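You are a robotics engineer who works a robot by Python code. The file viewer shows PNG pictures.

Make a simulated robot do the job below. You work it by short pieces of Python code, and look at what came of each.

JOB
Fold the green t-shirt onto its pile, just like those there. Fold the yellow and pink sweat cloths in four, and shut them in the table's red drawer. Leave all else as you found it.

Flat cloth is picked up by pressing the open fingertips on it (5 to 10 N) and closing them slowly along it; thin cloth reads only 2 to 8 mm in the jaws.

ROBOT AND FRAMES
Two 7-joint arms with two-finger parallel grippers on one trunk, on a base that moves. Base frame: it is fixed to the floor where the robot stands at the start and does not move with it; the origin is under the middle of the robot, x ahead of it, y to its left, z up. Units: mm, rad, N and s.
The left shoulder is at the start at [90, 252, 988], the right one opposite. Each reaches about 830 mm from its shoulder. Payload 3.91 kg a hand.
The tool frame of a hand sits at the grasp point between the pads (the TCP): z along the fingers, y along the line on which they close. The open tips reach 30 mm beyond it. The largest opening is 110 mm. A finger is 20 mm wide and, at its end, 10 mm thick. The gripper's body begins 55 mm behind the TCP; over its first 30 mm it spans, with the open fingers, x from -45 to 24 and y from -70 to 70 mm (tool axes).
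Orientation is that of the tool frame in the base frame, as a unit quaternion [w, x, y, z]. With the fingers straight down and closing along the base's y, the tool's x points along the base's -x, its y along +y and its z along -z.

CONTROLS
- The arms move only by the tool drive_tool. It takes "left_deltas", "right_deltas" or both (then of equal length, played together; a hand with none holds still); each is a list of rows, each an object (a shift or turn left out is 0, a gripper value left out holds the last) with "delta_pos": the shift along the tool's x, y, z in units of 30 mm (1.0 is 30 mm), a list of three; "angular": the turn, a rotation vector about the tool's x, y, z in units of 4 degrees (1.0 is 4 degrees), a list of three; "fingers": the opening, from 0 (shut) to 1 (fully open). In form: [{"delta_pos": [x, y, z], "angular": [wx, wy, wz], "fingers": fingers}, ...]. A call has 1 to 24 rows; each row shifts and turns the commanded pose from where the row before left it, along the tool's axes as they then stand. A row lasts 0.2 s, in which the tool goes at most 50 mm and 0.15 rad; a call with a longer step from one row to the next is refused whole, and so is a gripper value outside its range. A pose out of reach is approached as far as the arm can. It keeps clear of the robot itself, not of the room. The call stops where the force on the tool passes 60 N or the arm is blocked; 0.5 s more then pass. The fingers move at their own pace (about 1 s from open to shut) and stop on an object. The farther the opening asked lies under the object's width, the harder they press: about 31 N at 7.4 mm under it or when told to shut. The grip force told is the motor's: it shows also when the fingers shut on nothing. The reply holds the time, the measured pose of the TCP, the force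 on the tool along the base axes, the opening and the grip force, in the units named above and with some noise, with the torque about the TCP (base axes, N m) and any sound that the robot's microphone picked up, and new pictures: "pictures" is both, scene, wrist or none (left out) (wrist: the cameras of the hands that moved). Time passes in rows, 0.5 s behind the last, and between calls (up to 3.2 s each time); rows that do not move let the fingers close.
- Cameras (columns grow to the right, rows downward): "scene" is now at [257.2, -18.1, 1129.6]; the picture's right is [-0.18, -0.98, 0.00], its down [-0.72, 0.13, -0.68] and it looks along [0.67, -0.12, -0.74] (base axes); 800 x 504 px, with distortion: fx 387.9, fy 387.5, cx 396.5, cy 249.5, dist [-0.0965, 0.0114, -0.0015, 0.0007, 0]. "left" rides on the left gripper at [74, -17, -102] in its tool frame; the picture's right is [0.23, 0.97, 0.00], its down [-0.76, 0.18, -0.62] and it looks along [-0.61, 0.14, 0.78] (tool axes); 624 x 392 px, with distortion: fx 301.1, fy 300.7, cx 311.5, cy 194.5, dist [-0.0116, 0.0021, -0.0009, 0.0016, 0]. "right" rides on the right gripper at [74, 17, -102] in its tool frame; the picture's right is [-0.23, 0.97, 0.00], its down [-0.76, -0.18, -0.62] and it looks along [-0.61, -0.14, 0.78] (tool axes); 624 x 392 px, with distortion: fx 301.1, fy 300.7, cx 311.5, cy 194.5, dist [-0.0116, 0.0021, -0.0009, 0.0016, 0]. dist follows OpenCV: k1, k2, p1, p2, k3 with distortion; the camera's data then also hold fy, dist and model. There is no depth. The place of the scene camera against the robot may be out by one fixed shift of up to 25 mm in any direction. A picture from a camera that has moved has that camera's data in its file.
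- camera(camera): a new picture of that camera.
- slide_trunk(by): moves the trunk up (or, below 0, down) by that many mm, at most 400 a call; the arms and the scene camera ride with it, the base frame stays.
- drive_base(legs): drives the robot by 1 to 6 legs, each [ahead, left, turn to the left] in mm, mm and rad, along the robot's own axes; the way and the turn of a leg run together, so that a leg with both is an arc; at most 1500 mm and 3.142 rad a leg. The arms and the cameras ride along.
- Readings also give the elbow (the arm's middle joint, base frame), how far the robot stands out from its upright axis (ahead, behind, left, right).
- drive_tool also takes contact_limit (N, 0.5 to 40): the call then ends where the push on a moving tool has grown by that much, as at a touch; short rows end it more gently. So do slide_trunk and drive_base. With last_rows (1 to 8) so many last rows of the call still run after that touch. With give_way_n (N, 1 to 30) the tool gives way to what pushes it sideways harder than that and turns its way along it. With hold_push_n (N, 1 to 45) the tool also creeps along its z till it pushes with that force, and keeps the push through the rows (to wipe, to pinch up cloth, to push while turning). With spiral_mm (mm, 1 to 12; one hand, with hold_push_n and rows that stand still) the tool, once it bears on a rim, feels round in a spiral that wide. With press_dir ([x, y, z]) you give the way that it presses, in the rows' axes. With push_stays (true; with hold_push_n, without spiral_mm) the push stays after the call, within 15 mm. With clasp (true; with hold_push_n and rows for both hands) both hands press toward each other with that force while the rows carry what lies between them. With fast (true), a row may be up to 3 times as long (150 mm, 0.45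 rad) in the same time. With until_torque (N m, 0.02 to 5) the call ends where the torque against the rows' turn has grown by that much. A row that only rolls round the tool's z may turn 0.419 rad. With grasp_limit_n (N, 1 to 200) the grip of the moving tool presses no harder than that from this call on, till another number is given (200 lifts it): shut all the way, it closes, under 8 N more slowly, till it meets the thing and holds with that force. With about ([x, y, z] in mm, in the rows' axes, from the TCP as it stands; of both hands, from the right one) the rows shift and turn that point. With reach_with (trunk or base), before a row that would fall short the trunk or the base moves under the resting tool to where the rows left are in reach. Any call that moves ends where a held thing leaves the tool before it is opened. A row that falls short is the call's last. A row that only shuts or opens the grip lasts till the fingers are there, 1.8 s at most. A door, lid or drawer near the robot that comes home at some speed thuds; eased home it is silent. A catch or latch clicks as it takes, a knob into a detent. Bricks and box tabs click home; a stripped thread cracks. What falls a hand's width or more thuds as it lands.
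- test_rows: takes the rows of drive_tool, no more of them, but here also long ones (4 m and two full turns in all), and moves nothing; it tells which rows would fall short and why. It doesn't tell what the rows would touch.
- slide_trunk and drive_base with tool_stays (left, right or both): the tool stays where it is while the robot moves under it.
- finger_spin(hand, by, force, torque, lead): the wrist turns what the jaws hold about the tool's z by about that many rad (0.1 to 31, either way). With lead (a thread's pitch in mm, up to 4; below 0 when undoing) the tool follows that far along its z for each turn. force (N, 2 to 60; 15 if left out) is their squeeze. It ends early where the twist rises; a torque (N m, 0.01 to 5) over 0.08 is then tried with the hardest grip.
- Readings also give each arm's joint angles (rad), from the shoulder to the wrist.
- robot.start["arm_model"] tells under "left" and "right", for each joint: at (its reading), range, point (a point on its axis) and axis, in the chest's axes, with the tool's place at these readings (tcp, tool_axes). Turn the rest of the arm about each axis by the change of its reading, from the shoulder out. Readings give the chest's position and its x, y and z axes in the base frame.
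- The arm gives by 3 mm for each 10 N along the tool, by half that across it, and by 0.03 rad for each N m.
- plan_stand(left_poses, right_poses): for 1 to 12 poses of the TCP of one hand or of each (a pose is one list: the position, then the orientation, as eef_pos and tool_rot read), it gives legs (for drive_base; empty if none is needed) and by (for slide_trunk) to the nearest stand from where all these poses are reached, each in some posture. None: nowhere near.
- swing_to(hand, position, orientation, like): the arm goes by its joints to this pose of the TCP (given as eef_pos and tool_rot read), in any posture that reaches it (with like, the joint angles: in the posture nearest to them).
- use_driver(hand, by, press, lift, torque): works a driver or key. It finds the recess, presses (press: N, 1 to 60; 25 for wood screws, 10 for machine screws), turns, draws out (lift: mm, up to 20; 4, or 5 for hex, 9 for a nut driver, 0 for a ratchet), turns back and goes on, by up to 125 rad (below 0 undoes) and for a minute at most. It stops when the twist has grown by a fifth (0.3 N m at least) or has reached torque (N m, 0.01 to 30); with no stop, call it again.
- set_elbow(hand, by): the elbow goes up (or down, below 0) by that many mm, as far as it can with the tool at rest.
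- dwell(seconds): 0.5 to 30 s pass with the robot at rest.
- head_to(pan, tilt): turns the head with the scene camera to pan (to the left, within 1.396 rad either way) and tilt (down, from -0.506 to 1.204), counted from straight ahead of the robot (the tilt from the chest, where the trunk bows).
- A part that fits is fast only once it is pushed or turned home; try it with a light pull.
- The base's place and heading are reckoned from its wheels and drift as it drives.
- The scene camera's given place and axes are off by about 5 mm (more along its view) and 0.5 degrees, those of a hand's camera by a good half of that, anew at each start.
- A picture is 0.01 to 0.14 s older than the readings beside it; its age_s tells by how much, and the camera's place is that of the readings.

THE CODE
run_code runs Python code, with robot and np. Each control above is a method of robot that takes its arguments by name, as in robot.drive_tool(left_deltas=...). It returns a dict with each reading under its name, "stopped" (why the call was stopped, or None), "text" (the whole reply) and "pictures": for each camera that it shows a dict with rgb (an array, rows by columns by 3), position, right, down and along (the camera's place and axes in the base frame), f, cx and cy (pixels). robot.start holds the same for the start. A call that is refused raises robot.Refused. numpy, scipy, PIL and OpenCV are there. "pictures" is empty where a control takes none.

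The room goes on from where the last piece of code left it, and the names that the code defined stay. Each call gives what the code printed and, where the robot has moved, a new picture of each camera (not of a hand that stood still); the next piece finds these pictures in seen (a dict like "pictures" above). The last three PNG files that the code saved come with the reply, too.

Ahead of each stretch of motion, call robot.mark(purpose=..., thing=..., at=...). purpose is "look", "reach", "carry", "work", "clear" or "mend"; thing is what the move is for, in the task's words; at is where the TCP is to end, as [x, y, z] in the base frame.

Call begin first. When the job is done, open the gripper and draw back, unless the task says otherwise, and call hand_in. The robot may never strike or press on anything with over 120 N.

Request:
begin()

```text
The code runs in /workdir/runs/start0.
clock: 0.0
left_eef_pos: [507.3, 113.3, 921.9]
left_tool_rot: [0.0, 0.003, 1.0, -0.001]
left_contact_force: [0.0, 0.0, 0.0]
left_moment: [0.0, 0.0, 0.0]
left_opening: 110.0
left_gripper_force: 0.1
left_joint angles: [2.442, 0.522, -1.503, 1.751, 1.808, -1.712, 1.248]
left_elbow: [385.2, 392.1, 1060.9]
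right_eef_pos: [472.2, -348.1, 937.9]
right_tool_rot: [0.005, 0.0, 1.0, -0.003]
right_contact_force: [0.0, 0.0, 0.0]
right_moment: [0.0, 0.0, 0.0]
right_opening: 110.0
right_gripper_force: 0.1
right_joint angles: [0.164, 2.217, 0.579, 1.922, 2.101, -1.388, 0.637]
right_elbow: [210.0, -508.0, 1167.2]
trunk travel left (down, up): [-247.0, 268.0]
robot x, y, heading: [2.7, 3.3, -0.007]
stands out: [560.0, 320.0, 460.0, 590.0]
chest position: [74.1, 0.0, 999.8]
chest axes: [[0.805, 0.0, -0.5932], [0.0, 1.0, 0.0], [0.5932, 0.0, 0.805]]
head pan, tilt: [-0.185, 0.826]
at 0 s; pictures: scene, right, left
```

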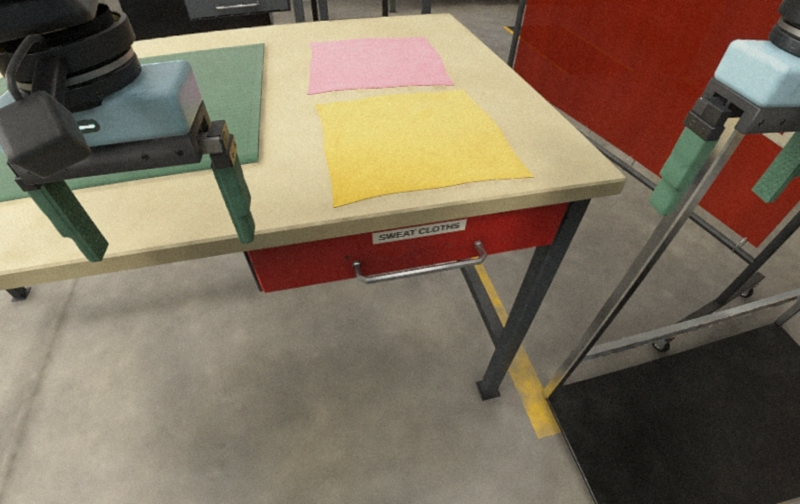

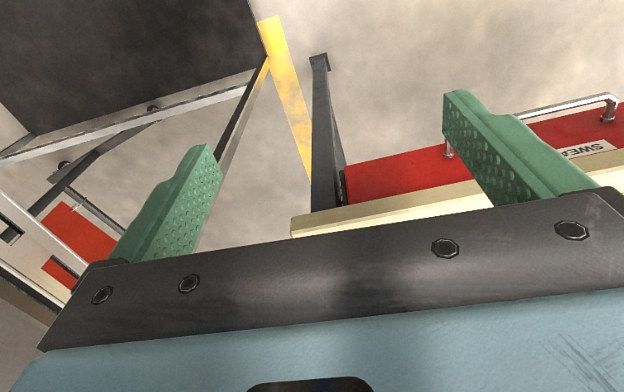

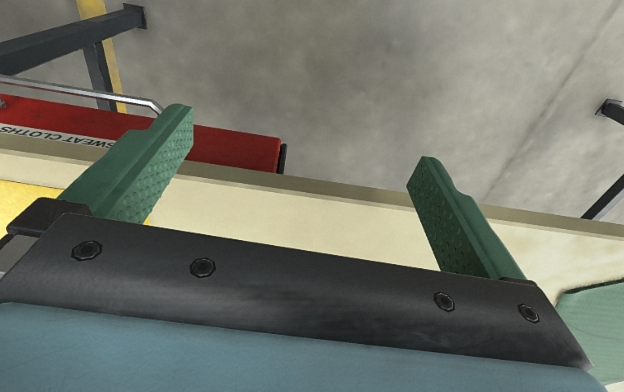

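```python
import json, numpy as np, cv2
from PIL import Image
print(robot.start.keys())
for k,v in robot.start.items():
    if k not in('pictures','text'): print(k, v)
for k,v in robot.start['pictures'].items():
    print(k,{a:b for a,b in v.items() if a!='rgb'})
S0=robot.start['pictures']['scene']
robot.mark(purpose="look", thing="green t-shirt and its pile", at=[507,113,922])
r=robot.head_to(pan=0.6, tilt=0.6)
print(r['text'])
S1=r['pictures']['scene']
```

```text
dict_keys(['stopped', 'text', 'clock', 'left_eef_pos', 'left_tool_rot', 'left_contact_force', 'left_moment', 'left_opening', 'left_gripper_force', 'left_joint angles', 'left_elbow', 'right_eef_pos', 'right_tool_rot', 'right_contact_force', 'right_moment', 'right_opening', 'right_gripper_force', 'right_joint angles', 'right_elbow', 'trunk travel left (down, up)', 'robot x, y, heading', 'stands out', 'chest position', 'chest axes', 'head pan, tilt', 'pictures', 'arm_model'])
stopped None
clock 0.0
left_eef_pos [507.3, 113.3, 921.9]
left_tool_rot [0.0, 0.003, 1.0, -0.001]
left_contact_force [0.0, 0.0, 0.0]
left_moment [0.0, 0.0, 0.0]
left_opening 110.0
left_gripper_force 0.1
left_joint angles [2.442, 0.522, -1.503, 1.751, 1.808, -1.712, 1.248]
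left_elbow [385.2, 392.1, 1060.9]
right_eef_pos [472.2, -348.1, 937.9]
right_tool_rot [0.005, 0.0, 1.0, -0.003]
right_contact_force [0.0, 0.0, 0.0]
right_moment [0.0, 0.0, 0.0]
right_opening 110.0
right_gripper_force 0.1
right_joint angles [0.164, 2.217, 0.579, 1.922, 2.101, -1.388, 0.637]
right_elbow [210.0, -508.0, 1167.2]
trunk travel left (down, up) [-247.0, 268.0]
robot x, y, heading [2.7, 3.3, -0.007]
stands out [560.0, 320.0, 460.0, 590.0]
chest position [74.1, 0.0, 999.8]
chest axes [[0.805, 0.0, -0.5932], [0.0, 1.0, 0.0], [0.5932, 0.0, 0.805]]
head pan, tilt [-0.185, 0.826]
arm_model {'left': {'at': [2.44189, 0.52273, -1.5029, 1.75126, 1.80746, -1.71199, 1.24791], 'range': [[-1.15192, 2.96706], [-0.40143, 2.56563], [-2.56563, 2.56563], [0.03491, 2.51327], [-2.86234, 2.86234], [-2.00713, 2.00713], [-3.00197, 3.00197]], 'point': [[20.0, 182.0, 0.0], [20.0, 252.0, 0.0], [75.7, 301.8, 66.2], [213.8, 392.2, 233.4], [247.8, 309.9, 284.6], [282.1, 113.5, 347.0], [314.8, 113.4, 302.8]], 'axis': [[0.0, -1.0, 0.0], [-0.7651, 0.0, 0.644], [-0.558, -0.4992, -0.6629], [0.7851, -0.0588, -0.6166], [-0.1643, 0.9401, -0.2988], [-0.7646, -0.3128, -0.5635], [-0.5939, 0.0022, 0.8046]], 'slides': [False, False, False, False, False, False, False], 'tcp': [395.0, 113.1, 194.2], 'tool_axes': [[-0.8045, 0.0048, -0.5939], [0.0051, 1.0, 0.001], [0.5939, -0.0022, -0.8046]]}, 'right': {'at': [0.16354, 2.21692, 0.57893, 1.92248, 2.10207, -1.38823, 0.63757], 'range': [[-1.15192, 2.96706], [-0.40143, 2.56563], [-2.56563, 2.56563], [0.03491, 2.51327], [-2.86234, 2.86234], [-2.00713, 2.00713], [-3.00197, 3.00197]], 'point': [[20.0, -182.0, 0.0], [20.0, -252.0, 0.0], [10.2, -331.7, 59.3], [10.0, -507.8, 214.7], [88.0, -469.5, 269.6], [243.1, -347.4, 338.1], [276.2, -347.7, 294.1]], 'axis': [[0.0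, -1.0, 0.0], [-0.9867, 0.0, -0.1627], [-0.098, -0.7984, 0.5941], [-0.6486, 0.504, 0.5703], [0.7423, 0.5843, 0.3279], [0.4734, -0.8037, 0.3604], [0.601, -0.0044, -0.7992]], 'slides': [False, False, False, False, False, False, False], 'tcp': [357.3, -348.2, 186.2], 'tool_axes': [[-0.7992, 0.0003, -0.601], [0.0029, 1.0, -0.0033], [0.601, -0.0044, -0.7992]]}}
scene {'position': array([ 257.2,  -18.1, 1129.6]), 'right': array([-0.1831, -0.9831,  0.    ]), 'down': array([-0.723 ,  0.1347, -0.6776]), 'along': array([ 0.6662, -0.1241, -0.7354]), 'f': 387.9, 'cx': 396.5, 'cy': 249.5, 'fy': 387.5, 'dist': array([-0.0965,  0.0114, -0.0015,  0.0007,  0.    ]), 'model': 'radial', 'age_s': 0.044}
right {'position': array([ 397.5, -330.5, 1039.2]), 'right': array([ 0.2265,  0.974 , -0.002 ]), 'down': array([ 0.7553, -0.1744,  0.6318]), 'along': array([ 0.615 , -0.1446, -0.7752]), 'f': 301.1, 'cx': 311.5, 'cy': 194.5, 'fy': 300.7, 'dist': array([-0.0116,  0.0021, -0.0009,  0.0016,  0.    ]), 'model': 'radial', 'age_s': 0.038}
left {'position': array([ 433.9,   96.1, 1024.7]), 'right': array([-0.2235,  0.9747, -0.0024]), 'down': array([0.7615, 0.1762, 0.6237]), 'along': array([ 0.6084,  0.1376, -0.7817]), 'f': 301.1, 'cx': 311.5, 'cy': 194.5, 'fy': 300.7, 'dist': array([-0.0116,  0.0021, -0.0009,  0.0016,  0.    ]), 'model': 'radial', 'age_s': 0.029}
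clock: 1.5
left_eef_pos: [507.3, 113.3, 921.9]
left_tool_rot: [0.0, 0.003, 1.0, -0.001]
left_contact_force: [0.0, -0.1, 0.1]
left_moment: [0.01, 0.0, 0.0]
left_opening: 110.0
left_gripper_force: 0.0
left_joint angles: [2.442, 0.522, -1.503, 1.751, 1.808, -1.712, 1.248]
left_elbow: [385.2, 392.1, 1060.9]
right_eef_pos: [472.2, -348.1, 937.9]
right_tool_rot: [0.005, 0.0, 1.0, -0.003]
right_contact_force: [0.1, 0.0, 0.0]
right_moment: [0.0, 0.01, 0.0]
right_opening: 110.0
right_gripper_force: 0.1
right_joint angles: [0.164, 2.217, 0.579, 1.922, 2.101, -1.388, 0.637]
right_elbow: [210.0, -508.0, 1167.2]
trunk travel left (down, up): [-247.0, 268.0]
robot x, y, heading: [2.7, 3.3, -0.007]
stands out: [560.0, 320.0, 460.0, 590.0]
chest position: [74.1, 0.0, 999.8]
chest axes: [[0.805, 0.0, -0.5932], [0.0, 1.0, 0.0], [0.5932, 0.0, 0.805]]
head pan, tilt: [0.6, 0.6]
at 2 s; pictures: scene
```

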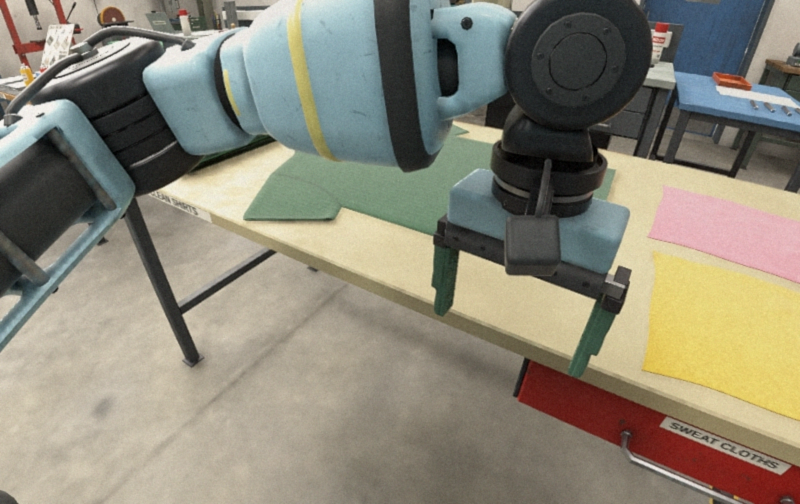

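```python
from scipy.spatial.transform import Rotation as Rot
def K(c): return np.array([[c['f'],0,c['cx']],[0,c.get('fy',c['f']),c['cy']],[0,0,1.]])
def ray(c,u,v):
    p=cv2.undistortPointsIter(np.array([[[u,v]]],float),K(c),np.array(c['dist'],float),None,None,(cv2.TERM_CRITERIA_COUNT|cv2.TERM_CRITERIA_EPS,50,1e-9))[0,0]
    d=p[0]*np.array(c['right'])+p[1]*np.array(c['down'])+np.array(c['along'])
    return np.array(c['position'],float), d/np.linalg.norm(d)
def onz(c,u,v,z):
    o,d=ray(c,u,v); return o+d*(z-o[2])/d[2]
def proj(c,P):
    P=np.atleast_2d(np.array(P,float))-np.array(c['position'])
    R=np.array([c['right'],c['down'],c['along']]); q=P@R.T
    return cv2.projectPoints(q.reshape(-1,1,3),np.zeros(3),np.zeros(3),K(c),np.array(c['dist'],float))[0].reshape(-1,2)
def tri(*obs):
    A=np.zeros((3,3));b=np.zeros(3);rs=[]
    for c,u,v in obs:
        o,d=ray(c,u,v);M=np.eye(3)-np.outer(d,d);A+=M;b+=M@o;rs.append((o,M))
    P=np.linalg.solve(A,b)
    return P.round(1),[round(float(np.linalg.norm(M@(P-o))),1) for o,M in rs]
def crop(c,box,s,name):
    im=Image.fromarray(c['rgb'] if isinstance(c,dict) else c).crop(box); im=im.resize((int(im.width*s),int(im.height*s)),Image.BICUBIC); im.save(name)
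R0=robot.start['pictures']['right'];L0=robot.start['pictures']['left']
crop(S0,(220,130,660,330),3,'a.png');crop(R0,(260,60,624,260),3,'b.png');crop(L0,(0,50,320,250),3,'c.png')
print({a:b for a,b in S1.items() if a!='rgb'})
```

```text
{'position': array([ 252.5,   63.2, 1153.5]), 'right': array([ 0.5645, -0.8254,  0.    ]), 'down': array([-0.4666, -0.3191, -0.8249]), 'along': array([ 0.6809,  0.4657, -0.5653]), 'f': 387.9, 'cx': 396.5, 'cy': 249.5, 'fy': 387.5, 'dist': array([-0.0965,  0.0114, -0.0015,  0.0007,  0.    ]), 'model': 'radial', 'age_s': 0.031}
at 2 s; pictures: a.png, b.png, c.png
```

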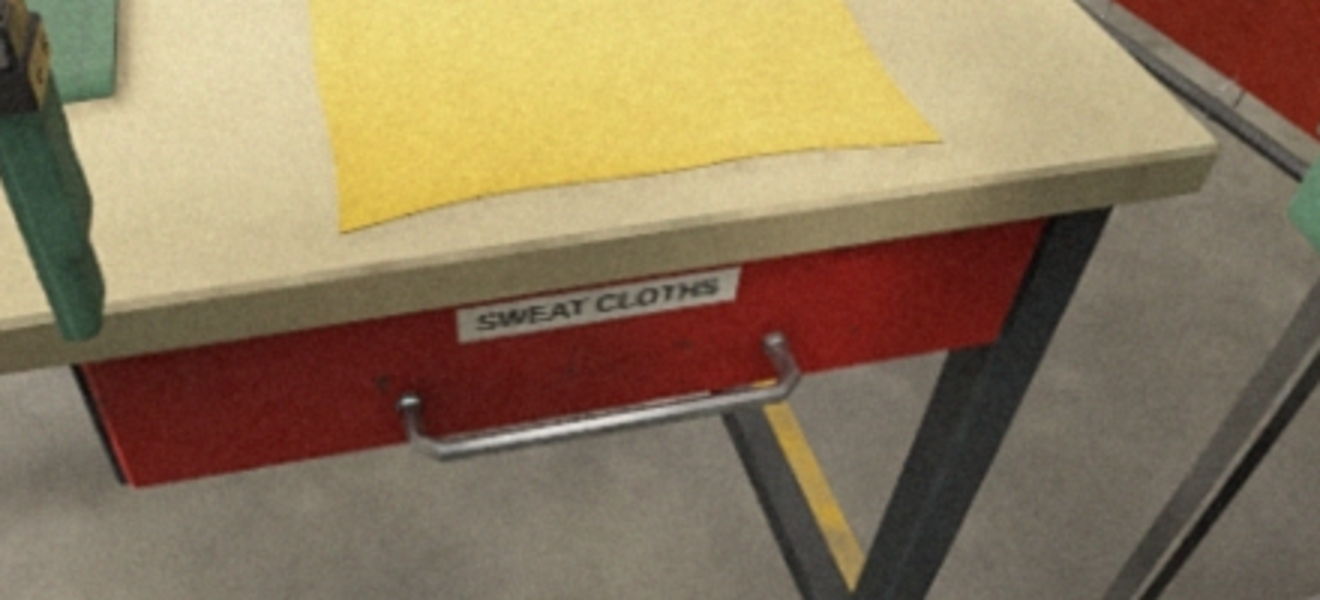

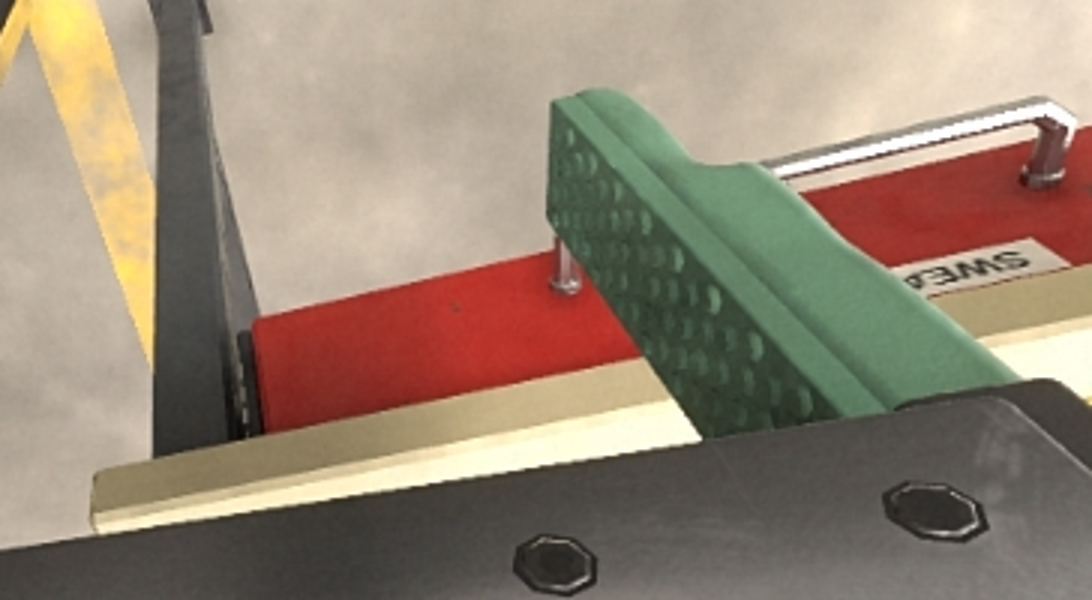

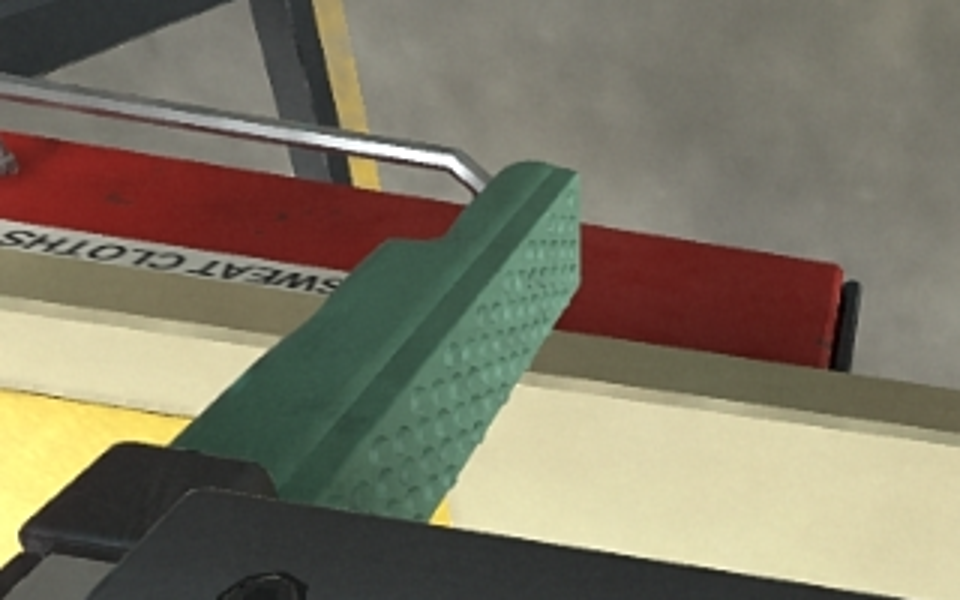

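```python
def s0(x,y): return (S0,220+x/3-.33,130+y/3-.33)
def r0(x,y): return (R0,260+x/3-.33,60+y/3-.33)
def l0(x,y): return (L0,x/3-.33,50+y/3-.33)
print('table corner top',tri(s0(1217,150),r0(94,525)))
print('table corner bottom',tri(s0(1200,188),r0(95,473)))
print('handle base L',tri(s0(408,402),r0(1042,178)))
print('handle base R',tri(s0(775,342),r0(566,286),l0(3,162)))
print('drawer bottom R',tri(s0(995,342),r0(254,320)))
print('drawer bottom L',tri(s0(135,487),l0(840,267)))
print('handle bend L',tri(s0(442,452),r0(1040,108),l0(452,158)))
for z in (800,820,840):
    print(z)
    for n,(u,v) in dict(y1=(334,207),y2=(533,177),y3=(463,90),y4=(315,103),p1=(308,94),p2=(454,85),p3=(427,37),p4=(311,43),hem1=(258,162),hem2=(264,43),tc=(625,179),tf=(447,14)).items(): print(n,onz(S0,u,v,z).round())
```

```text
table corner top (array([ 615.5, -404.8,  818.4]), [4.2, 4.2])
table corner bottom (array([ 613.7, -405. ,  795.7]), [2.9, 2.9])
handle base L (array([625.7, -26.5, 706.9]), [1.6, 1.6])
handle base R (array([ 631.1, -209.6,  710.1]), [4.2, 3.1, 1.4])
drawer bottom R (array([ 633.1, -340.7,  685. ]), [4.9, 4.9])
drawer bottom L (array([605.7, 100.3, 701.1]), [5.7, 5.7])
handle bend L (array([590.5, -41.9, 712.8]), [5.0, 1.9, 3.5])
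800
y1 [644.  -8. 800.]
y2 [ 658. -290.  800.]
y3 [ 941. -275.  800.]
y4 [940.   6. 800.]
p1 [980.  18. 800.]
p2 [ 965. -264.  800.]
p3 [1245. -279.  800.]
p4 [1261.    5.  800.]
hem1 [768.  97. 800.]
hem2 [1292.  120.  800.]
tc [ 631. -425.  800.]
tf [1428. -383.  800.]
820
y1 [620.  -9. 820.]
y2 [ 634. -273.  820.]
y3 [ 900. -259.  820.]
y4 [898.   4. 820.]
p1 [936.  16. 820.]
p2 [ 922. -249.  820.]
p3 [1185. -263.  820.]
p4 [1200.    4.  820.]
hem1 [737.  90. 820.]
hem2 [1229.  112.  820.]
tc [ 609. -400.  820.]
tf [1357. -361.  820.]
840
y1 [597.  -9. 840.]
y2 [ 609. -257.  840.]
y3 [ 858. -244.  840.]
y4 [857.   3. 840.]
p1 [892.  13. 840.]
p2 [ 879. -234.  840.]
p3 [1125. -247.  840.]
p4 [1139.    3.  840.]
hem1 [706.  83. 840.]
hem2 [1167.  103.  840.]
tc [ 586. -375.  840.]
tf [1286. -338.  840.]
at 2 s; pictures: none, as the robot has not moved
```

```python
for uv in [(0,504),(0,350),(100,270),(192,360),(400,504),(313,268)]:
    print(uv,onz(S1,*uv,0).round())
for uv in [(243,218),(335,219),(342,207),(296,153),(272,175),(150,195),(210,215),(190,170),(468,133),(616,170),(275,140)]:
    print(uv,onz(S1,*uv,820).round())
crop(S1,(100,90,400,260),4,'a.png')
```

```text
(0, 504) [ -98. 1223.    0.]
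(0, 350) [  93. 1955.    0.]
(100, 270) [ 619. 2171.    0.]
(192, 360) [ 584. 1235.    0.]
(400, 504) [624. 306.   0.]
(313, 268) [1275. 1263.    0.]
(243, 218) [583. 616. 820.]
(335, 219) [671. 478. 820.]
(342, 207) [711. 497. 820.]
(296, 153) [859. 775. 820.]
(272, 175) [737. 720. 820.]
(150, 195) [533. 859. 820.]
(210, 215) [555. 676. 820.]
(190, 170) [653. 906. 820.]
(468, 133) [1236.  496.  820.]
(616, 170) [1201.  106.  820.]
(275, 140) [897. 896. 820.]
at 2 s; pictures: a.png
```

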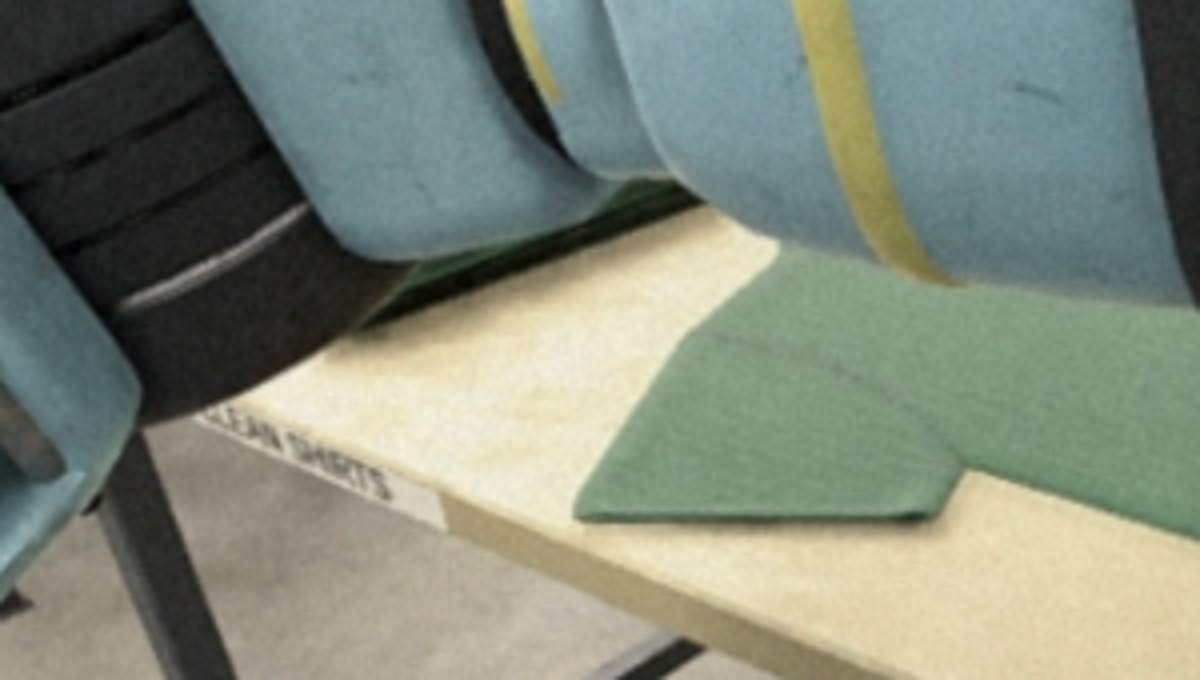

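```python
from scipy.spatial.transform import Slerp
ST={'r':r}
def upd(r):
    ST['r']=r; return r
def Q2R(q): return Rot.from_quat([q[1],q[2],q[3],q[0]])
def R2Q(R):
    q=R.as_quat(); return [float(q[3]),float(q[0]),float(q[1]),float(q[2])]
def pose(h):
    r=ST['r']; return np.array(r[h+'_eef_pos'],float),Q2R(r[h+'_tool_rot'])
def show(r=None,extra=()):
    r=r or ST['r']
    print('t',r['clock'],'stopped:',r['stopped'])
    for h in('left','right'):
        print(h,r[h+'_eef_pos'],r[h+'_tool_rot'],'F',r[h+'_contact_force'],'open',r[h+'_opening'],'grip',r[h+'_gripper_force'],'elb',r[h+'_elbow'],'q',r[h+'_joint angles'])
    print('base',r['robot x, y, heading'],'chest',r['chest position'],r['chest axes'][0],'trunk',r['trunk travel left (down, up)'],'out',r['stands out'])
DOWN=Q2R([0,0,1,0])
def rows_from(p,R,seq):
    rows=[]
    for (p2,R2,f) in seq:
        d=R.inv().apply(np.array(p2)-p); w=(R.inv()*R2).as_rotvec()
        row={'delta_pos':[float(x) for x in d/30],'angular':[float(x) for x in np.degrees(w)/4]}
        if f is not None: row['fingers']=float(f)
        rows.append(row); p=np.array(p2,float);R=R2
    return rows
def line(p,R,p2,R2=None,n=None,f=None,step=40,astep=0.12):
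    R2=R if R2 is None else R2; p=np.array(p,float);p2=np.array(p2,float)
    if n is None: n=max(1,int(np.ceil(max(np.linalg.norm(p2-p)/step,(R.inv()*R2).magnitude()/astep))))
    w=(R.inv()*R2).as_rotvec()
    return [(p+(p2-p)*i/n,R*Rot.from_rotvec(w*i/n),f) for i in range(1,n+1)]
p,R=pose('left')
robot.mark(purpose="look", thing="green t-shirt and its pile", at=[470,360,940])
r=upd(robot.drive_tool(left_deltas=rows_from(p,R,line(p,R,[470,360,940],DOWN))))
r=upd(robot.slide_trunk(by=240)); show()
robot.mark(purpose="reach", thing="green t-shirt", at=[470,920,1180])
r=upd(robot.drive_base(legs=[[0,560,0]])); show()
r=upd(robot.head_to(pan=0.1,tilt=0.75)); S2=r['pictures']['scene']
print({a:b for a,b in S2.items() if a!='rgb'})
```

```text
t 6.9 stopped: None
left [470.7, 359.7, 1178.0] [-0.001, -0.001, 1.0, 0.0] F [-0.1, 0.1, -0.1] open 110.0 grip 0.0 elb [236.1, 512.2, 1238.0] q [1.768, 0.974, -1.1, 1.662, 1.587, -2.009, 0.686]
right [472.5, -347.9, 1176.2] [0.005, 0.0, 1.0, -0.005] F [0.4, -0.2, 0.8] open 110.0 grip 0.1 elb [192.9, -468.2, 1426.0] q [-0.374, 2.388, 0.564, 1.674, 2.192, -1.314, 0.496]
base [2.8, 3.3, -0.007] chest [7.3, -0.1, 1238.3] [0.9709, 0.0, -0.2394] trunk [-487.0, 28.0] out [520.0, 280.0, 590.0, 550.0]
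t 12.3 stopped: None
left [475.0, 903.0, 1180.0] [0.001, 0.004, 1.0, 0.001] F [0.0, 0.0, 0.2] open 110.0 grip 0.0 elb [242.1, 1059.0, 1239.1] q [1.772, 0.974, -1.098, 1.663, 1.587, -2.009, 0.688]
right [469.4, 194.8, 1177.4] [0.006, 0.005, 1.0, -0.003] F [-0.1, -0.2, 0.1] open 110.0 grip 0.0 elb [189.1, 79.1, 1426.1] q [-0.37, 2.388, 0.564, 1.676, 2.192, -1.314, 0.496]
base [3.8, 551.8, -0.006] chest [8.0, 548.2, 1238.3] [0.971, -0.0105, -0.239] trunk [-486.0, 28.0] out [520.0, 280.0, 590.0, 550.0]
{'position': array([ 152.5,  558. , 1401.1]), 'right': array([ 0.0888, -0.996 ,  0.    ]), 'down': array([-0.6792, -0.0606, -0.7314]), 'along': array([ 0.7286,  0.065 , -0.6819]), 'f': 387.9, 'cx': 396.5, 'cy': 249.5, 'fy': 387.5, 'dist': array([-0.0965,  0.0114, -0.0015,  0.0007,  0.    ]), 'model': 'radial', 'age_s': 0.043}
at 14 s; pictures: scene, right, left
```

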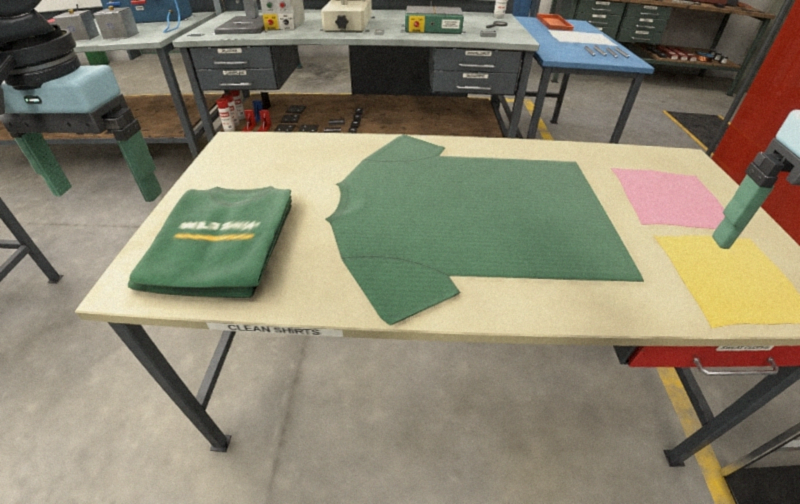

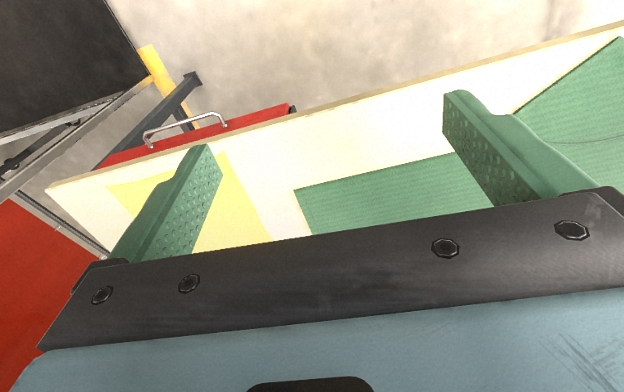

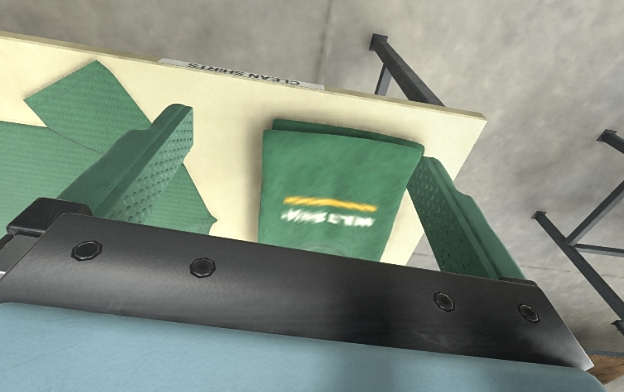

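```python
S2=seen['scene'];L2=seen['left'];R2=seen['right']
def avg(cam='scene',n=6):
    cs=[robot.camera(camera=cam)['pictures'][cam] for i in range(n)]
    c=dict(cs[-1]); c['rgb']=np.mean([x['rgb'].astype(float) for x in cs],0).round().astype(np.uint8); return c
S2=avg()
def top(c,z,xr,yr,s=1.0,name='top.png',grid=100):
    xs=np.arange(xr[1],xr[0],-1/s); ys=np.arange(yr[1],yr[0],-1/s)
    X,Y=np.meshgrid(xs,ys,indexing='ij'); P=np.stack([X,Y,np.full_like(X,z)],-1).reshape(-1,3)
    q=(P-np.array(c['position']))@np.array([c['right'],c['down'],c['along']]).T
    x=q[:,0]/q[:,2];y=q[:,1]/q[:,2];r2=x*x+y*y;k1,k2,p1,p2,k3=c['dist']
    f=1+k1*r2+k2*r2*r2; xd=x*f+2*p1*x*y+p2*(r2+2*x*x); yd=y*f+p1*(r2+2*y*y)+2*p2*x*y
    u=(c['f']*xd+c['cx']);v=(c['fy']*yd+c['cy']); bad=(q[:,2]<=0)|(r2>4); u[bad]=-10
    im=cv2.remap(np.ascontiguousarray(c['rgb']),u.reshape(X.shape).astype(np.float32),v.reshape(X.shape).astype(np.float32),cv2.INTER_CUBIC)
    raw=im.copy()
    if grid:
        ov=im.copy()
        for gx in range(int(np.ceil(xr[0]/grid))*grid,int(xr[1]),grid):
            i=int(round((xr[1]-gx)*s)); cv2.line(ov,(0,i),(im.shape[1],i),(0,0,255),1); cv2.putText(im,str(gx),(2,i-2),0,0.4,(0,0,255),1);cv2.putText(ov,str(gx),(2,i-2),0,0.4,(0,0,255),1)
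        for gy in range(int(np.ceil(yr[0]/grid))*grid,int(yr[1]),grid):
            j=int(round((yr[1]-gy)*s)); cv2.line(ov,(j,0),(j,im.shape[0]),(0,0,255),1); cv2.putText(im,str(gy),(j+2,12),0,0.4,(0,0,255),1);cv2.putText(ov,str(gy),(j+2,12),0,0.4,(0,0,255),1)
        im=cv2.addWeighted(im,0.7,ov,0.3,0)
    if name: Image.fromarray(im).save(name)
    return raw
top(S2,820,(520,1420),(-50,1350),1.0)
crop(S2,(110,170,320,320),5,'a.png');crop(L2,(230,90,450,270),5,'b.png')
```

```text
at 14 s; pictures: top.png, a.png, b.png
```

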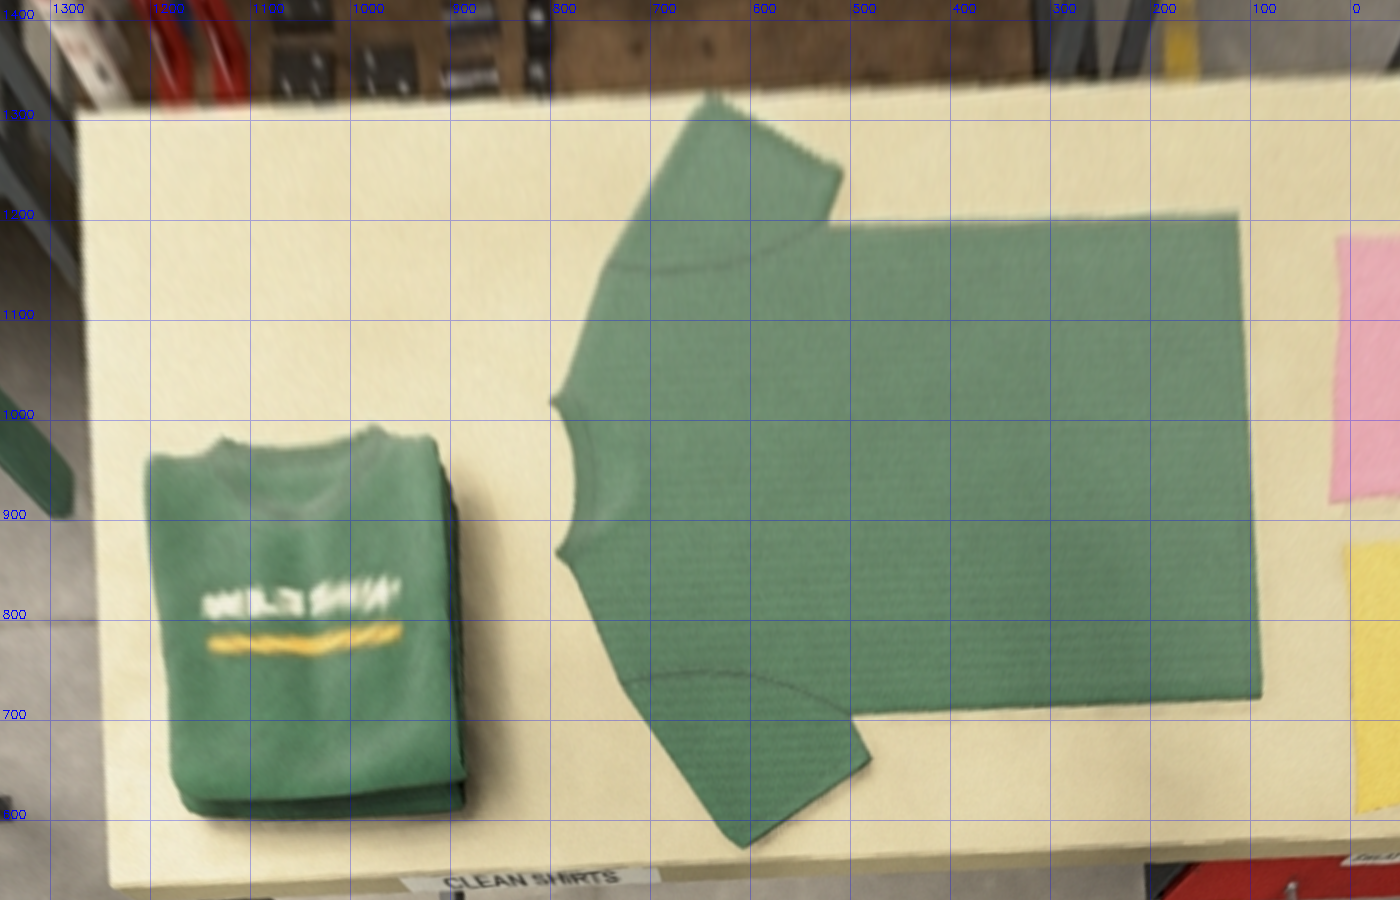

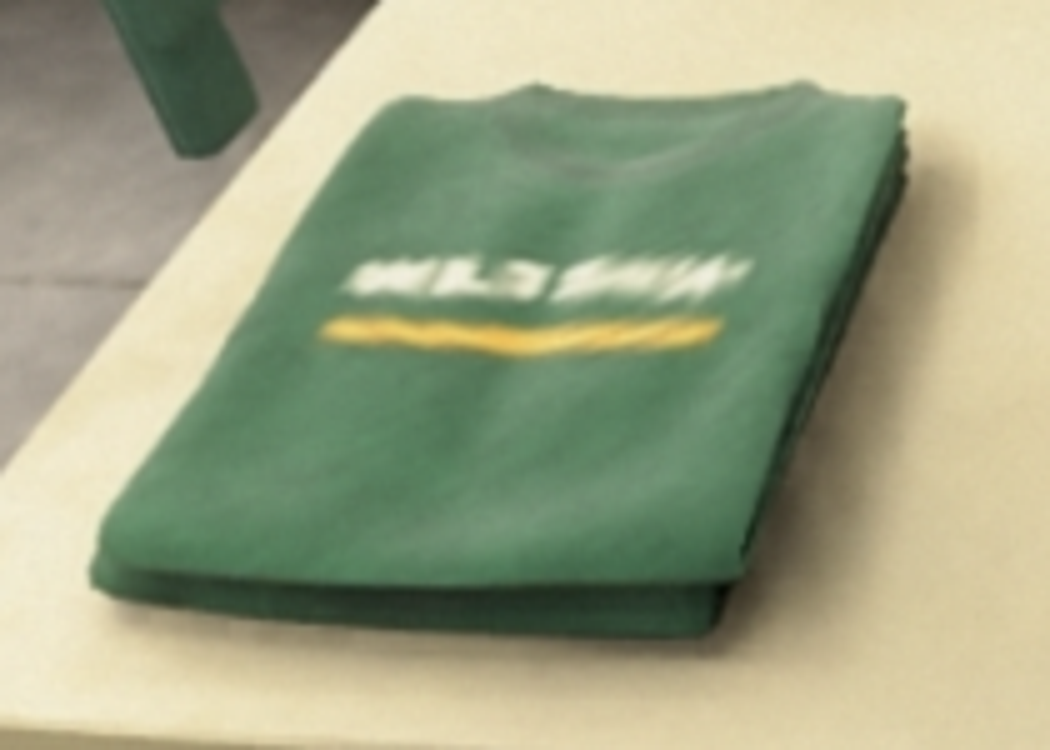

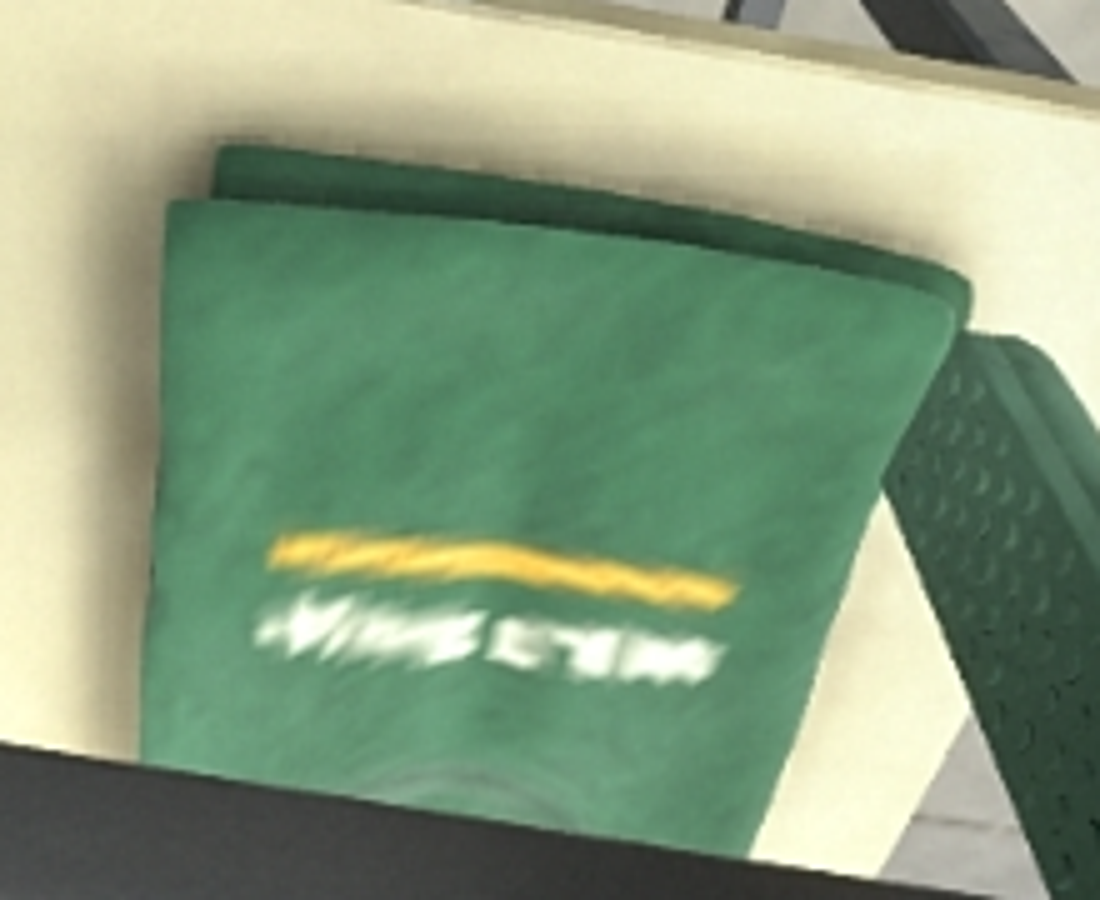

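```python
def s2(x,y): return (S2,110+x/5-.4,170+y/5-.4)
def l2(x,y): return (L2,230+x/5-.4,90+y/5-.4)
print('pile near right top',tri(s2(743,577),l2(168,203)))
print('pile near right bottom',tri(s2(712,632),l2(220,148)))
print('stripe R',tri(s2(722,328),l2(272,552)))
print('stripe L',tri(s2(322,332),l2(737,594)))
print('stripe M',tri(s2(520,345),l2(505,556)))
print('table corner',tri((S2,76,312),(L2,487,119)))
print('sleeve tip',tri((S2,390,324),(L2,97,59.5)))
print('sleeve tip2',tri((S2,459,292),(L2,24,99)))
print('collar',tri((S2,326,219),(L2,217,220)))
print('hem',tri((S2,643,281),(R2,293,189)))
def toolR(yaw=0,tilt=0,roll=0):
    # fingers down, closing along y; tilt>0 points the fingers towards the heading yaw; roll about the tool's z
    return Rot.from_euler('z',yaw,degrees=True)*Rot.from_euler('y',-tilt,degrees=True)*DOWN*Rot.from_euler('z',roll,degrees=True)
def P7(p,R): return [float(x) for x in p]+R2Q(R)
for x in (1000,1100,1200,1280):
  for t in (0,20,35):
    o=robot.plan_stand(left_poses=[P7([x,640,848],toolR(0,t))],right_poses=[P7([x-80,140,848],toolR(0,t))])
    print(x,t,o['text'][:300] if isinstance(o,dict) else o)
```

```text
pile near right top (array([621.7, 863.4, 853.6]), [5.9, 5.9])
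pile near right bottom (array([609. , 876.2, 834.4]), [6.1, 6.1])
stripe R (array([745.2, 915.9, 867. ]), [3.3, 3.3])
stripe L (array([ 712.5, 1078.3,  883. ]), [5.6, 5.6])
stripe M (array([723.8, 996.9, 871.3]), [4.7, 4.7])
table corner (array([ 534.1, 1215.8,  828.9]), [10.7, 10.7])
sleeve tip (array([584. , 606.6, 812.6]), [4.8, 4.8])
sleeve tip2 (array([674.4, 477. , 811.8]), [4.3, 4.3])
collar (array([865.5, 790.7, 824.3]), [3.3, 3.3])
hem (array([729. ,  90.9, 821.3]), [6.5, 6.5])
1000 0 legs: [[450.0, 0.0, 0.0]]
by: -100.0
1000 20 legs: [[375.0, -75.0, 0.0]]
by: -100.0
1000 35 legs: [[300.0, -75.0, 0.0]]
by: -200.0
1100 0 legs: [[525.0, -150.0, 0.0]]
by: -100.0
1100 20 legs: [[450.0, -75.0, 0.0]]
by: -200.0
1100 35 legs: [[450.0, 0.0, 0.0]]
by: -100.0
1200 0 legs: [[525.0, -300.0, 0.0]]
by: -200.0
1200 20 legs: [[525.0, -150.0, 0.0]]
by: -100.0
1200 35 legs: [[525.0, -150.0, 0.0]]
by: -100.0
1280 0 legs: None
by: None
1280 20 legs: None
by: None
1280 35 legs: [[525.0, -150.0, 0.0]]
by: -100.0
at 14 s; pictures: scene
```

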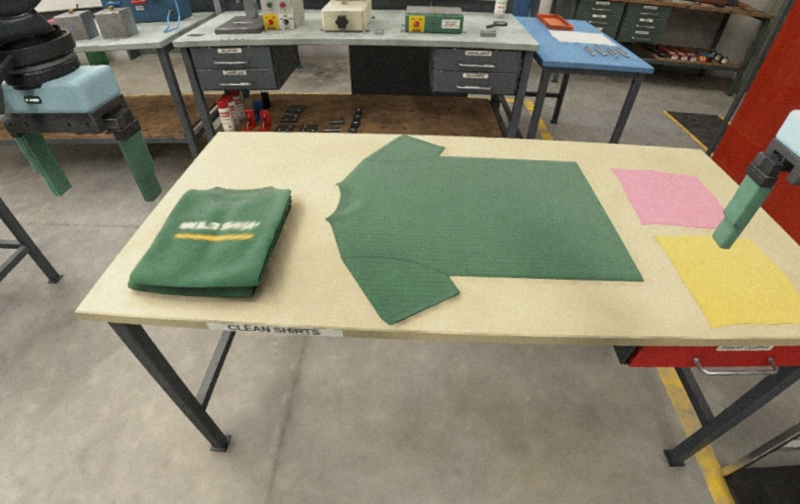

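```python
r2=ST['r']
robot.mark(purpose="look", thing="room between robot and table", at=[475,903,1180])
r=upd(robot.head_to(pan=0.0,tilt=1.204)); S3=r['pictures']['scene']
print({a:b for a,b in S3.items() if a!='rgb'}, r['head pan, tilt'])
def fingerpts(r,h):
    p=np.array(r[h+'_eef_pos']);R=Q2R(r[h+'_tool_rot']);o=r[h+'_opening']/2
    return np.array([p+R.apply([sx*10,sy*o,30]) for sy in(-1,1) for sx in(-1,1)])
def overlay(c,pts,box,s,name):
    im=Image.fromarray(c['rgb']).crop(box); im=np.array(im.resize((int(im.width*s),int(im.height*s)),Image.BICUBIC))
    for u,v in proj(c,pts):
        cv2.circle(im,(int((u+.5-box[0])*s),int((v+.5-box[1])*s)),3,(255,0,0),-1)
    if name: Image.fromarray(im).save(name)
    return im
a=overlay(S0,fingerpts(robot.start,'left'),(50,170,290,290),4,None)
b=overlay(S2,fingerpts(r2,'left'),(0,120,240,220),4,None)
c=overlay(S0,fingerpts(robot.start,'right'),(560,130,800,250),4,None)
Image.fromarray(np.vstack([a,b,c])).save('a.png')
```

```text
{'position': array([ 115.5,  548.1, 1362.3]), 'right': array([-0.0101, -0.9999,  0.    ]), 'down': array([-0.9316,  0.0094, -0.3634]), 'along': array([ 0.3634, -0.0037, -0.9316]), 'f': 387.9, 'cx': 396.5, 'cy': 249.5, 'fy': 387.5, 'dist': array([-0.0965,  0.0114, -0.0015,  0.0007,  0.    ]), 'model': 'radial', 'age_s': 0.044} [0.0, 1.199]
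at 15 s; pictures: scene, a.png
```

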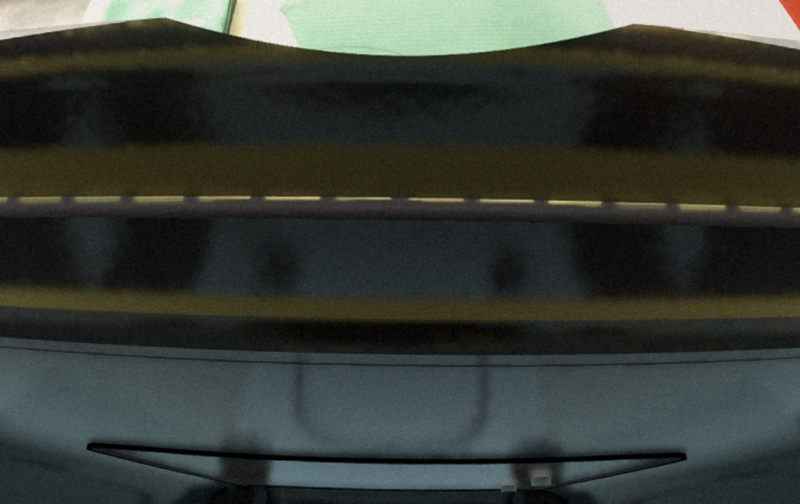

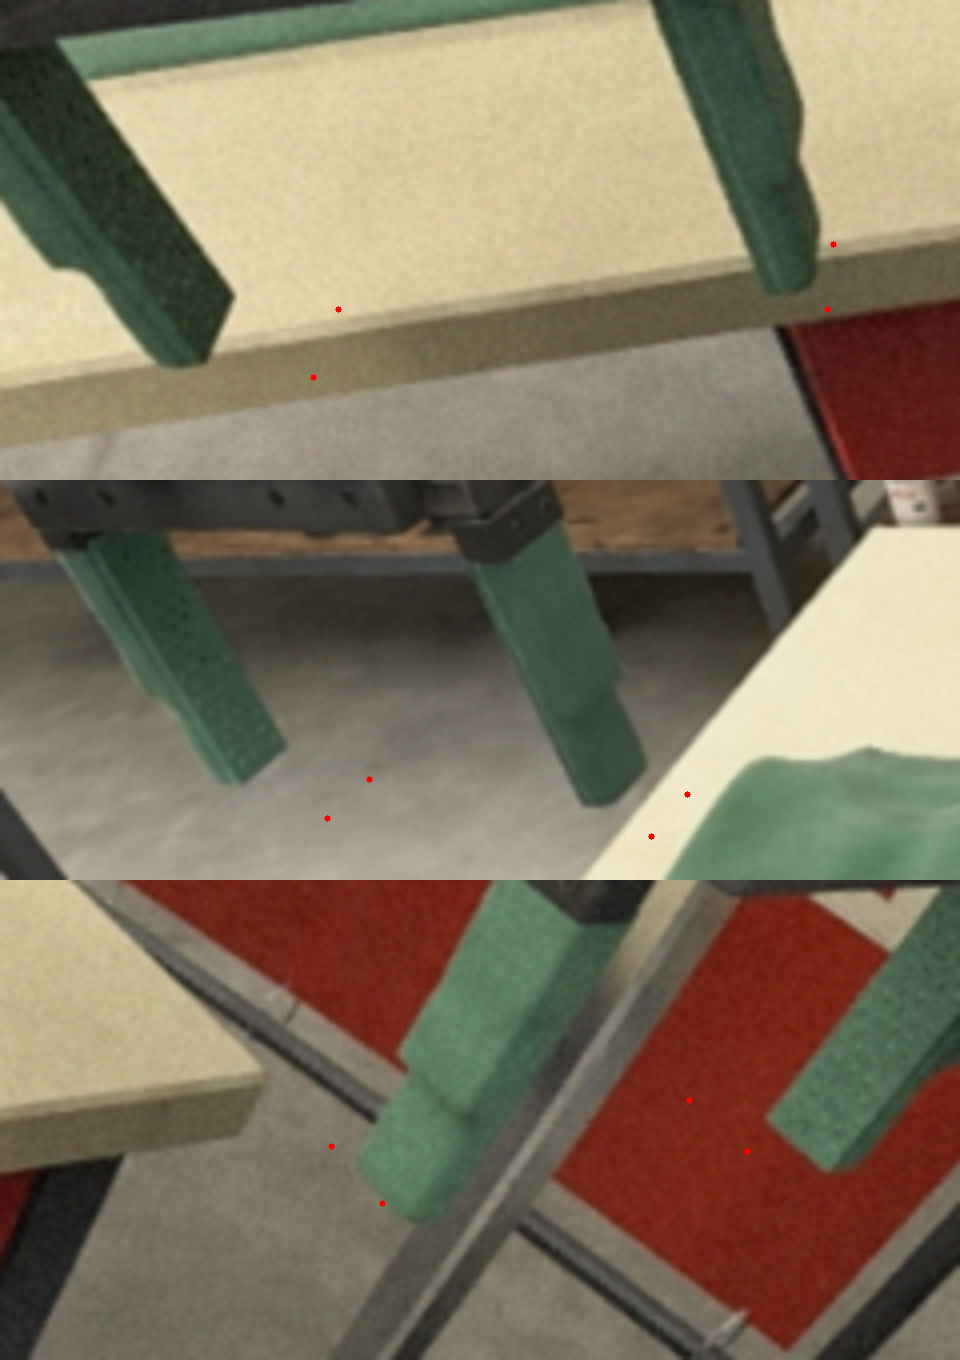

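```python
from scipy.optimize import least_squares
def tp(r,h,v): return np.array(r[h+'_eef_pos'])+Q2R(r[h+'_tool_rot']).apply(v)
def px(box,s,x,y): return np.array([box[0]+x/s-.5,box[1]+y/s-.5])
st=robot.start
OB=[(S0,tp(st,'left',[-10,55,30]),px((50,170),4,235,296)),(S0,tp(st,'left',[10,55,30]),px((50,170),4,208,363)),(S0,tp(st,'left',[10,-55,30]),px((50,170),4,766,293)),
(S2,tp(r2,'left',[-10,55,30]),px((0,120),4,288,266)),(S2,tp(r2,'left',[10,55,30]),px((0,120),4,243,304)),(S2,tp(r2,'left',[10,-55,30]),px((0,120),4,586,324)),
(S0,tp(st,'right',[-10,-55,30]),px((560,130),4,767,240)),(S0,tp(st,'right',[10,-55,30]),px((560,130),4,826,291))]
def shifted(c,s):
    d=dict(c); d['position']=np.array(c['position'])+s; return d
f=lambda s: np.concatenate([proj(shifted(c,s),P)[0]-uv for c,P,uv in OB])
o=least_squares(f,np.zeros(3)); print(o.x.round(1),f(o.x).round(1))
SH=o.x
def T(*obs): return tri(*[(shifted(c,SH) if c['f']>350 else c,u,v) for c,u,v in obs])
print('table corner top',T(s0(1217,150),r0(94,525)))
print('handle base L',T(s0(408,402),r0(1042,178)))
print('handle base R',T(s0(775,342),r0(566,286),l0(3,162)))
print('drawer bottom R',T(s0(995,342),r0(254,320)))
print('drawer bottom L',T(s0(135,487),l0(840,267)))
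print('handle bend L',T(s0(442,452),r0(1040,108),l0(452,158)))
print('pile near right top',T(s2(743,577),l2(168,203)))
print('pile near right bottom',T(s2(712,632),l2(220,148)))
print('stripe R',T(s2(722,328),l2(272,552)))
print('stripe L',T(s2(322,332),l2(737,594)))
print('stripe M',T(s2(520,345),l2(505,556)))
print('table corner',T((S2,76,312),(L2,487,119)))
print('sleeve tip',T((S2,390,324),(L2,97,59.5)))
print('sleeve tip2',T((S2,459,292),(L2,24,99)))
print('collar',T((S2,326,219),(L2,217,220)))
print('hem',T((S2,643,281),(R2,293,189)))
```

```text
[ 15.6  -6.5 -18.9] [ 2.5  2.3  1.6  3.8 -0.3  3.2 -0.4  2.6 -0.8  3.3 -3.3  2.5 -1.4 -9.8
 -0.4 -9. ]
table corner top (array([ 631.4, -410.6,  800.9]), [5.5, 5.5])
handle base L (array([620.8, -32.4, 712.7]), [2.3, 2.3])
handle base R (array([ 631.3, -209. ,  709.5]), [4.1, 3.2, 1.0])
drawer bottom R (array([ 640.8, -340.9,  674.7]), [4.4, 4.4])
drawer bottom L (array([623.7,  98. , 674.6]), [1.9, 1.9])
handle bend L (array([590.1, -44.2, 713.7]), [3.3, 1.7, 1.8])
pile near right top (array([637.9, 860.5, 829.3]), [2.5, 2.5])
pile near right bottom (array([624.6, 873.7, 809.9]), [2.1, 2.1])
stripe R (array([772.8, 917.6, 835.7]), [2.2, 2.2])
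stripe L (array([ 753.8, 1099.9,  836. ]), [2.2, 2.2])
stripe M (array([ 757.2, 1006.6,  832.8]), [2.4, 2.4])
table corner (array([ 550.5, 1230.2,  798.8]), [1.0, 1.0])
sleeve tip (array([589.6, 599.9, 804.1]), [2.6, 2.6])
sleeve tip2 (array([677.6, 472.5, 806.8]), [4.1, 4.1])
collar (array([888. , 786.1, 801. ]), [4.2, 4.2])
hem (array([741.4,  86.7, 805.2]), [6.2, 6.2])
at 15 s; pictures: none, as the robot has not moved
```

```python
for tgt in ([400,1900,1000],[400,2100,1000],[400,2300,1000],[-900,800,1000],[-1100,800,1000],[-1300,800,1000],[1250,800,1100],[1320,800,1100],[1400,800,1100],[1500,800,1100]):
    o=robot.plan_stand(left_poses=[P7(tgt,toolR(0,30))])
    print(tgt,o['text'].replace('\n',' '))
p,R=pose('left')
o=robot.test_rows(left_deltas=rows_from(p,R,[([1000,800,830],toolR(0,20),None)])); print(o)
```

```text
[400, 1900, 1000] legs: [[225.0, 600.0, 0.0]] by: 0.0
[400, 2100, 1000] legs: [[150.0, 825.0, 0.0]] by: 0.0
[400, 2300, 1000] legs: [[75.0, 1050.0, 0.0]] by: 0.0
[-900, 800, 1000] legs: [[-525.0, 0.0, 0.0]] by: 0.0
[-1100, 800, 1000] legs: [[-750.0, 0.0, 0.0]] by: 0.0
[-1300, 800, 1000] legs: [[-975.0, 0.0, 0.0]] by: 0.0
[1250, 800, 1100] legs: [[525.0, 0.0, 0.0], [0.0, 0.0, -0.262]] by: 0.0
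[1320, 800, 1100] legs: [[525.0, 0.0, 0.0], [0.0, 0.0, -0.262]] by: 0.0
[1400, 800, 1100] legs: [[900.0, 825.0, 0.0], [0.0, 0.0, -1.571]] by: -100.0
[1500, 800, 1100] legs: [[900.0, 825.0, 0.0], [0.0, 0.0, -1.571]] by: -100.0
{'stopped': None, 'text': 'left hand would fall short: row 1 (row 1: the arm is stretched; short by 367.0 mm and 0.209 rad; no clear posture reaches the last pose from here; it does with the base 300.0 mm ahead and 0.0 to the left and the trunk moved by -150.0; with reach_with the robot looks for a place from which the rows are in reach)', 'left hand would fall short': 'row 1 (row 1: the arm is stretched; short by 367.0 mm and 0.209 rad; no clear posture reaches the last pose from here; it does with the base 300.0 mm ahead and 0.0 to the left and the trunk moved by -150.0; with reach_with the robot looks for a place from which the rows are in reach)', 'pictures': {}}
at 15 s; pictures: scene
```

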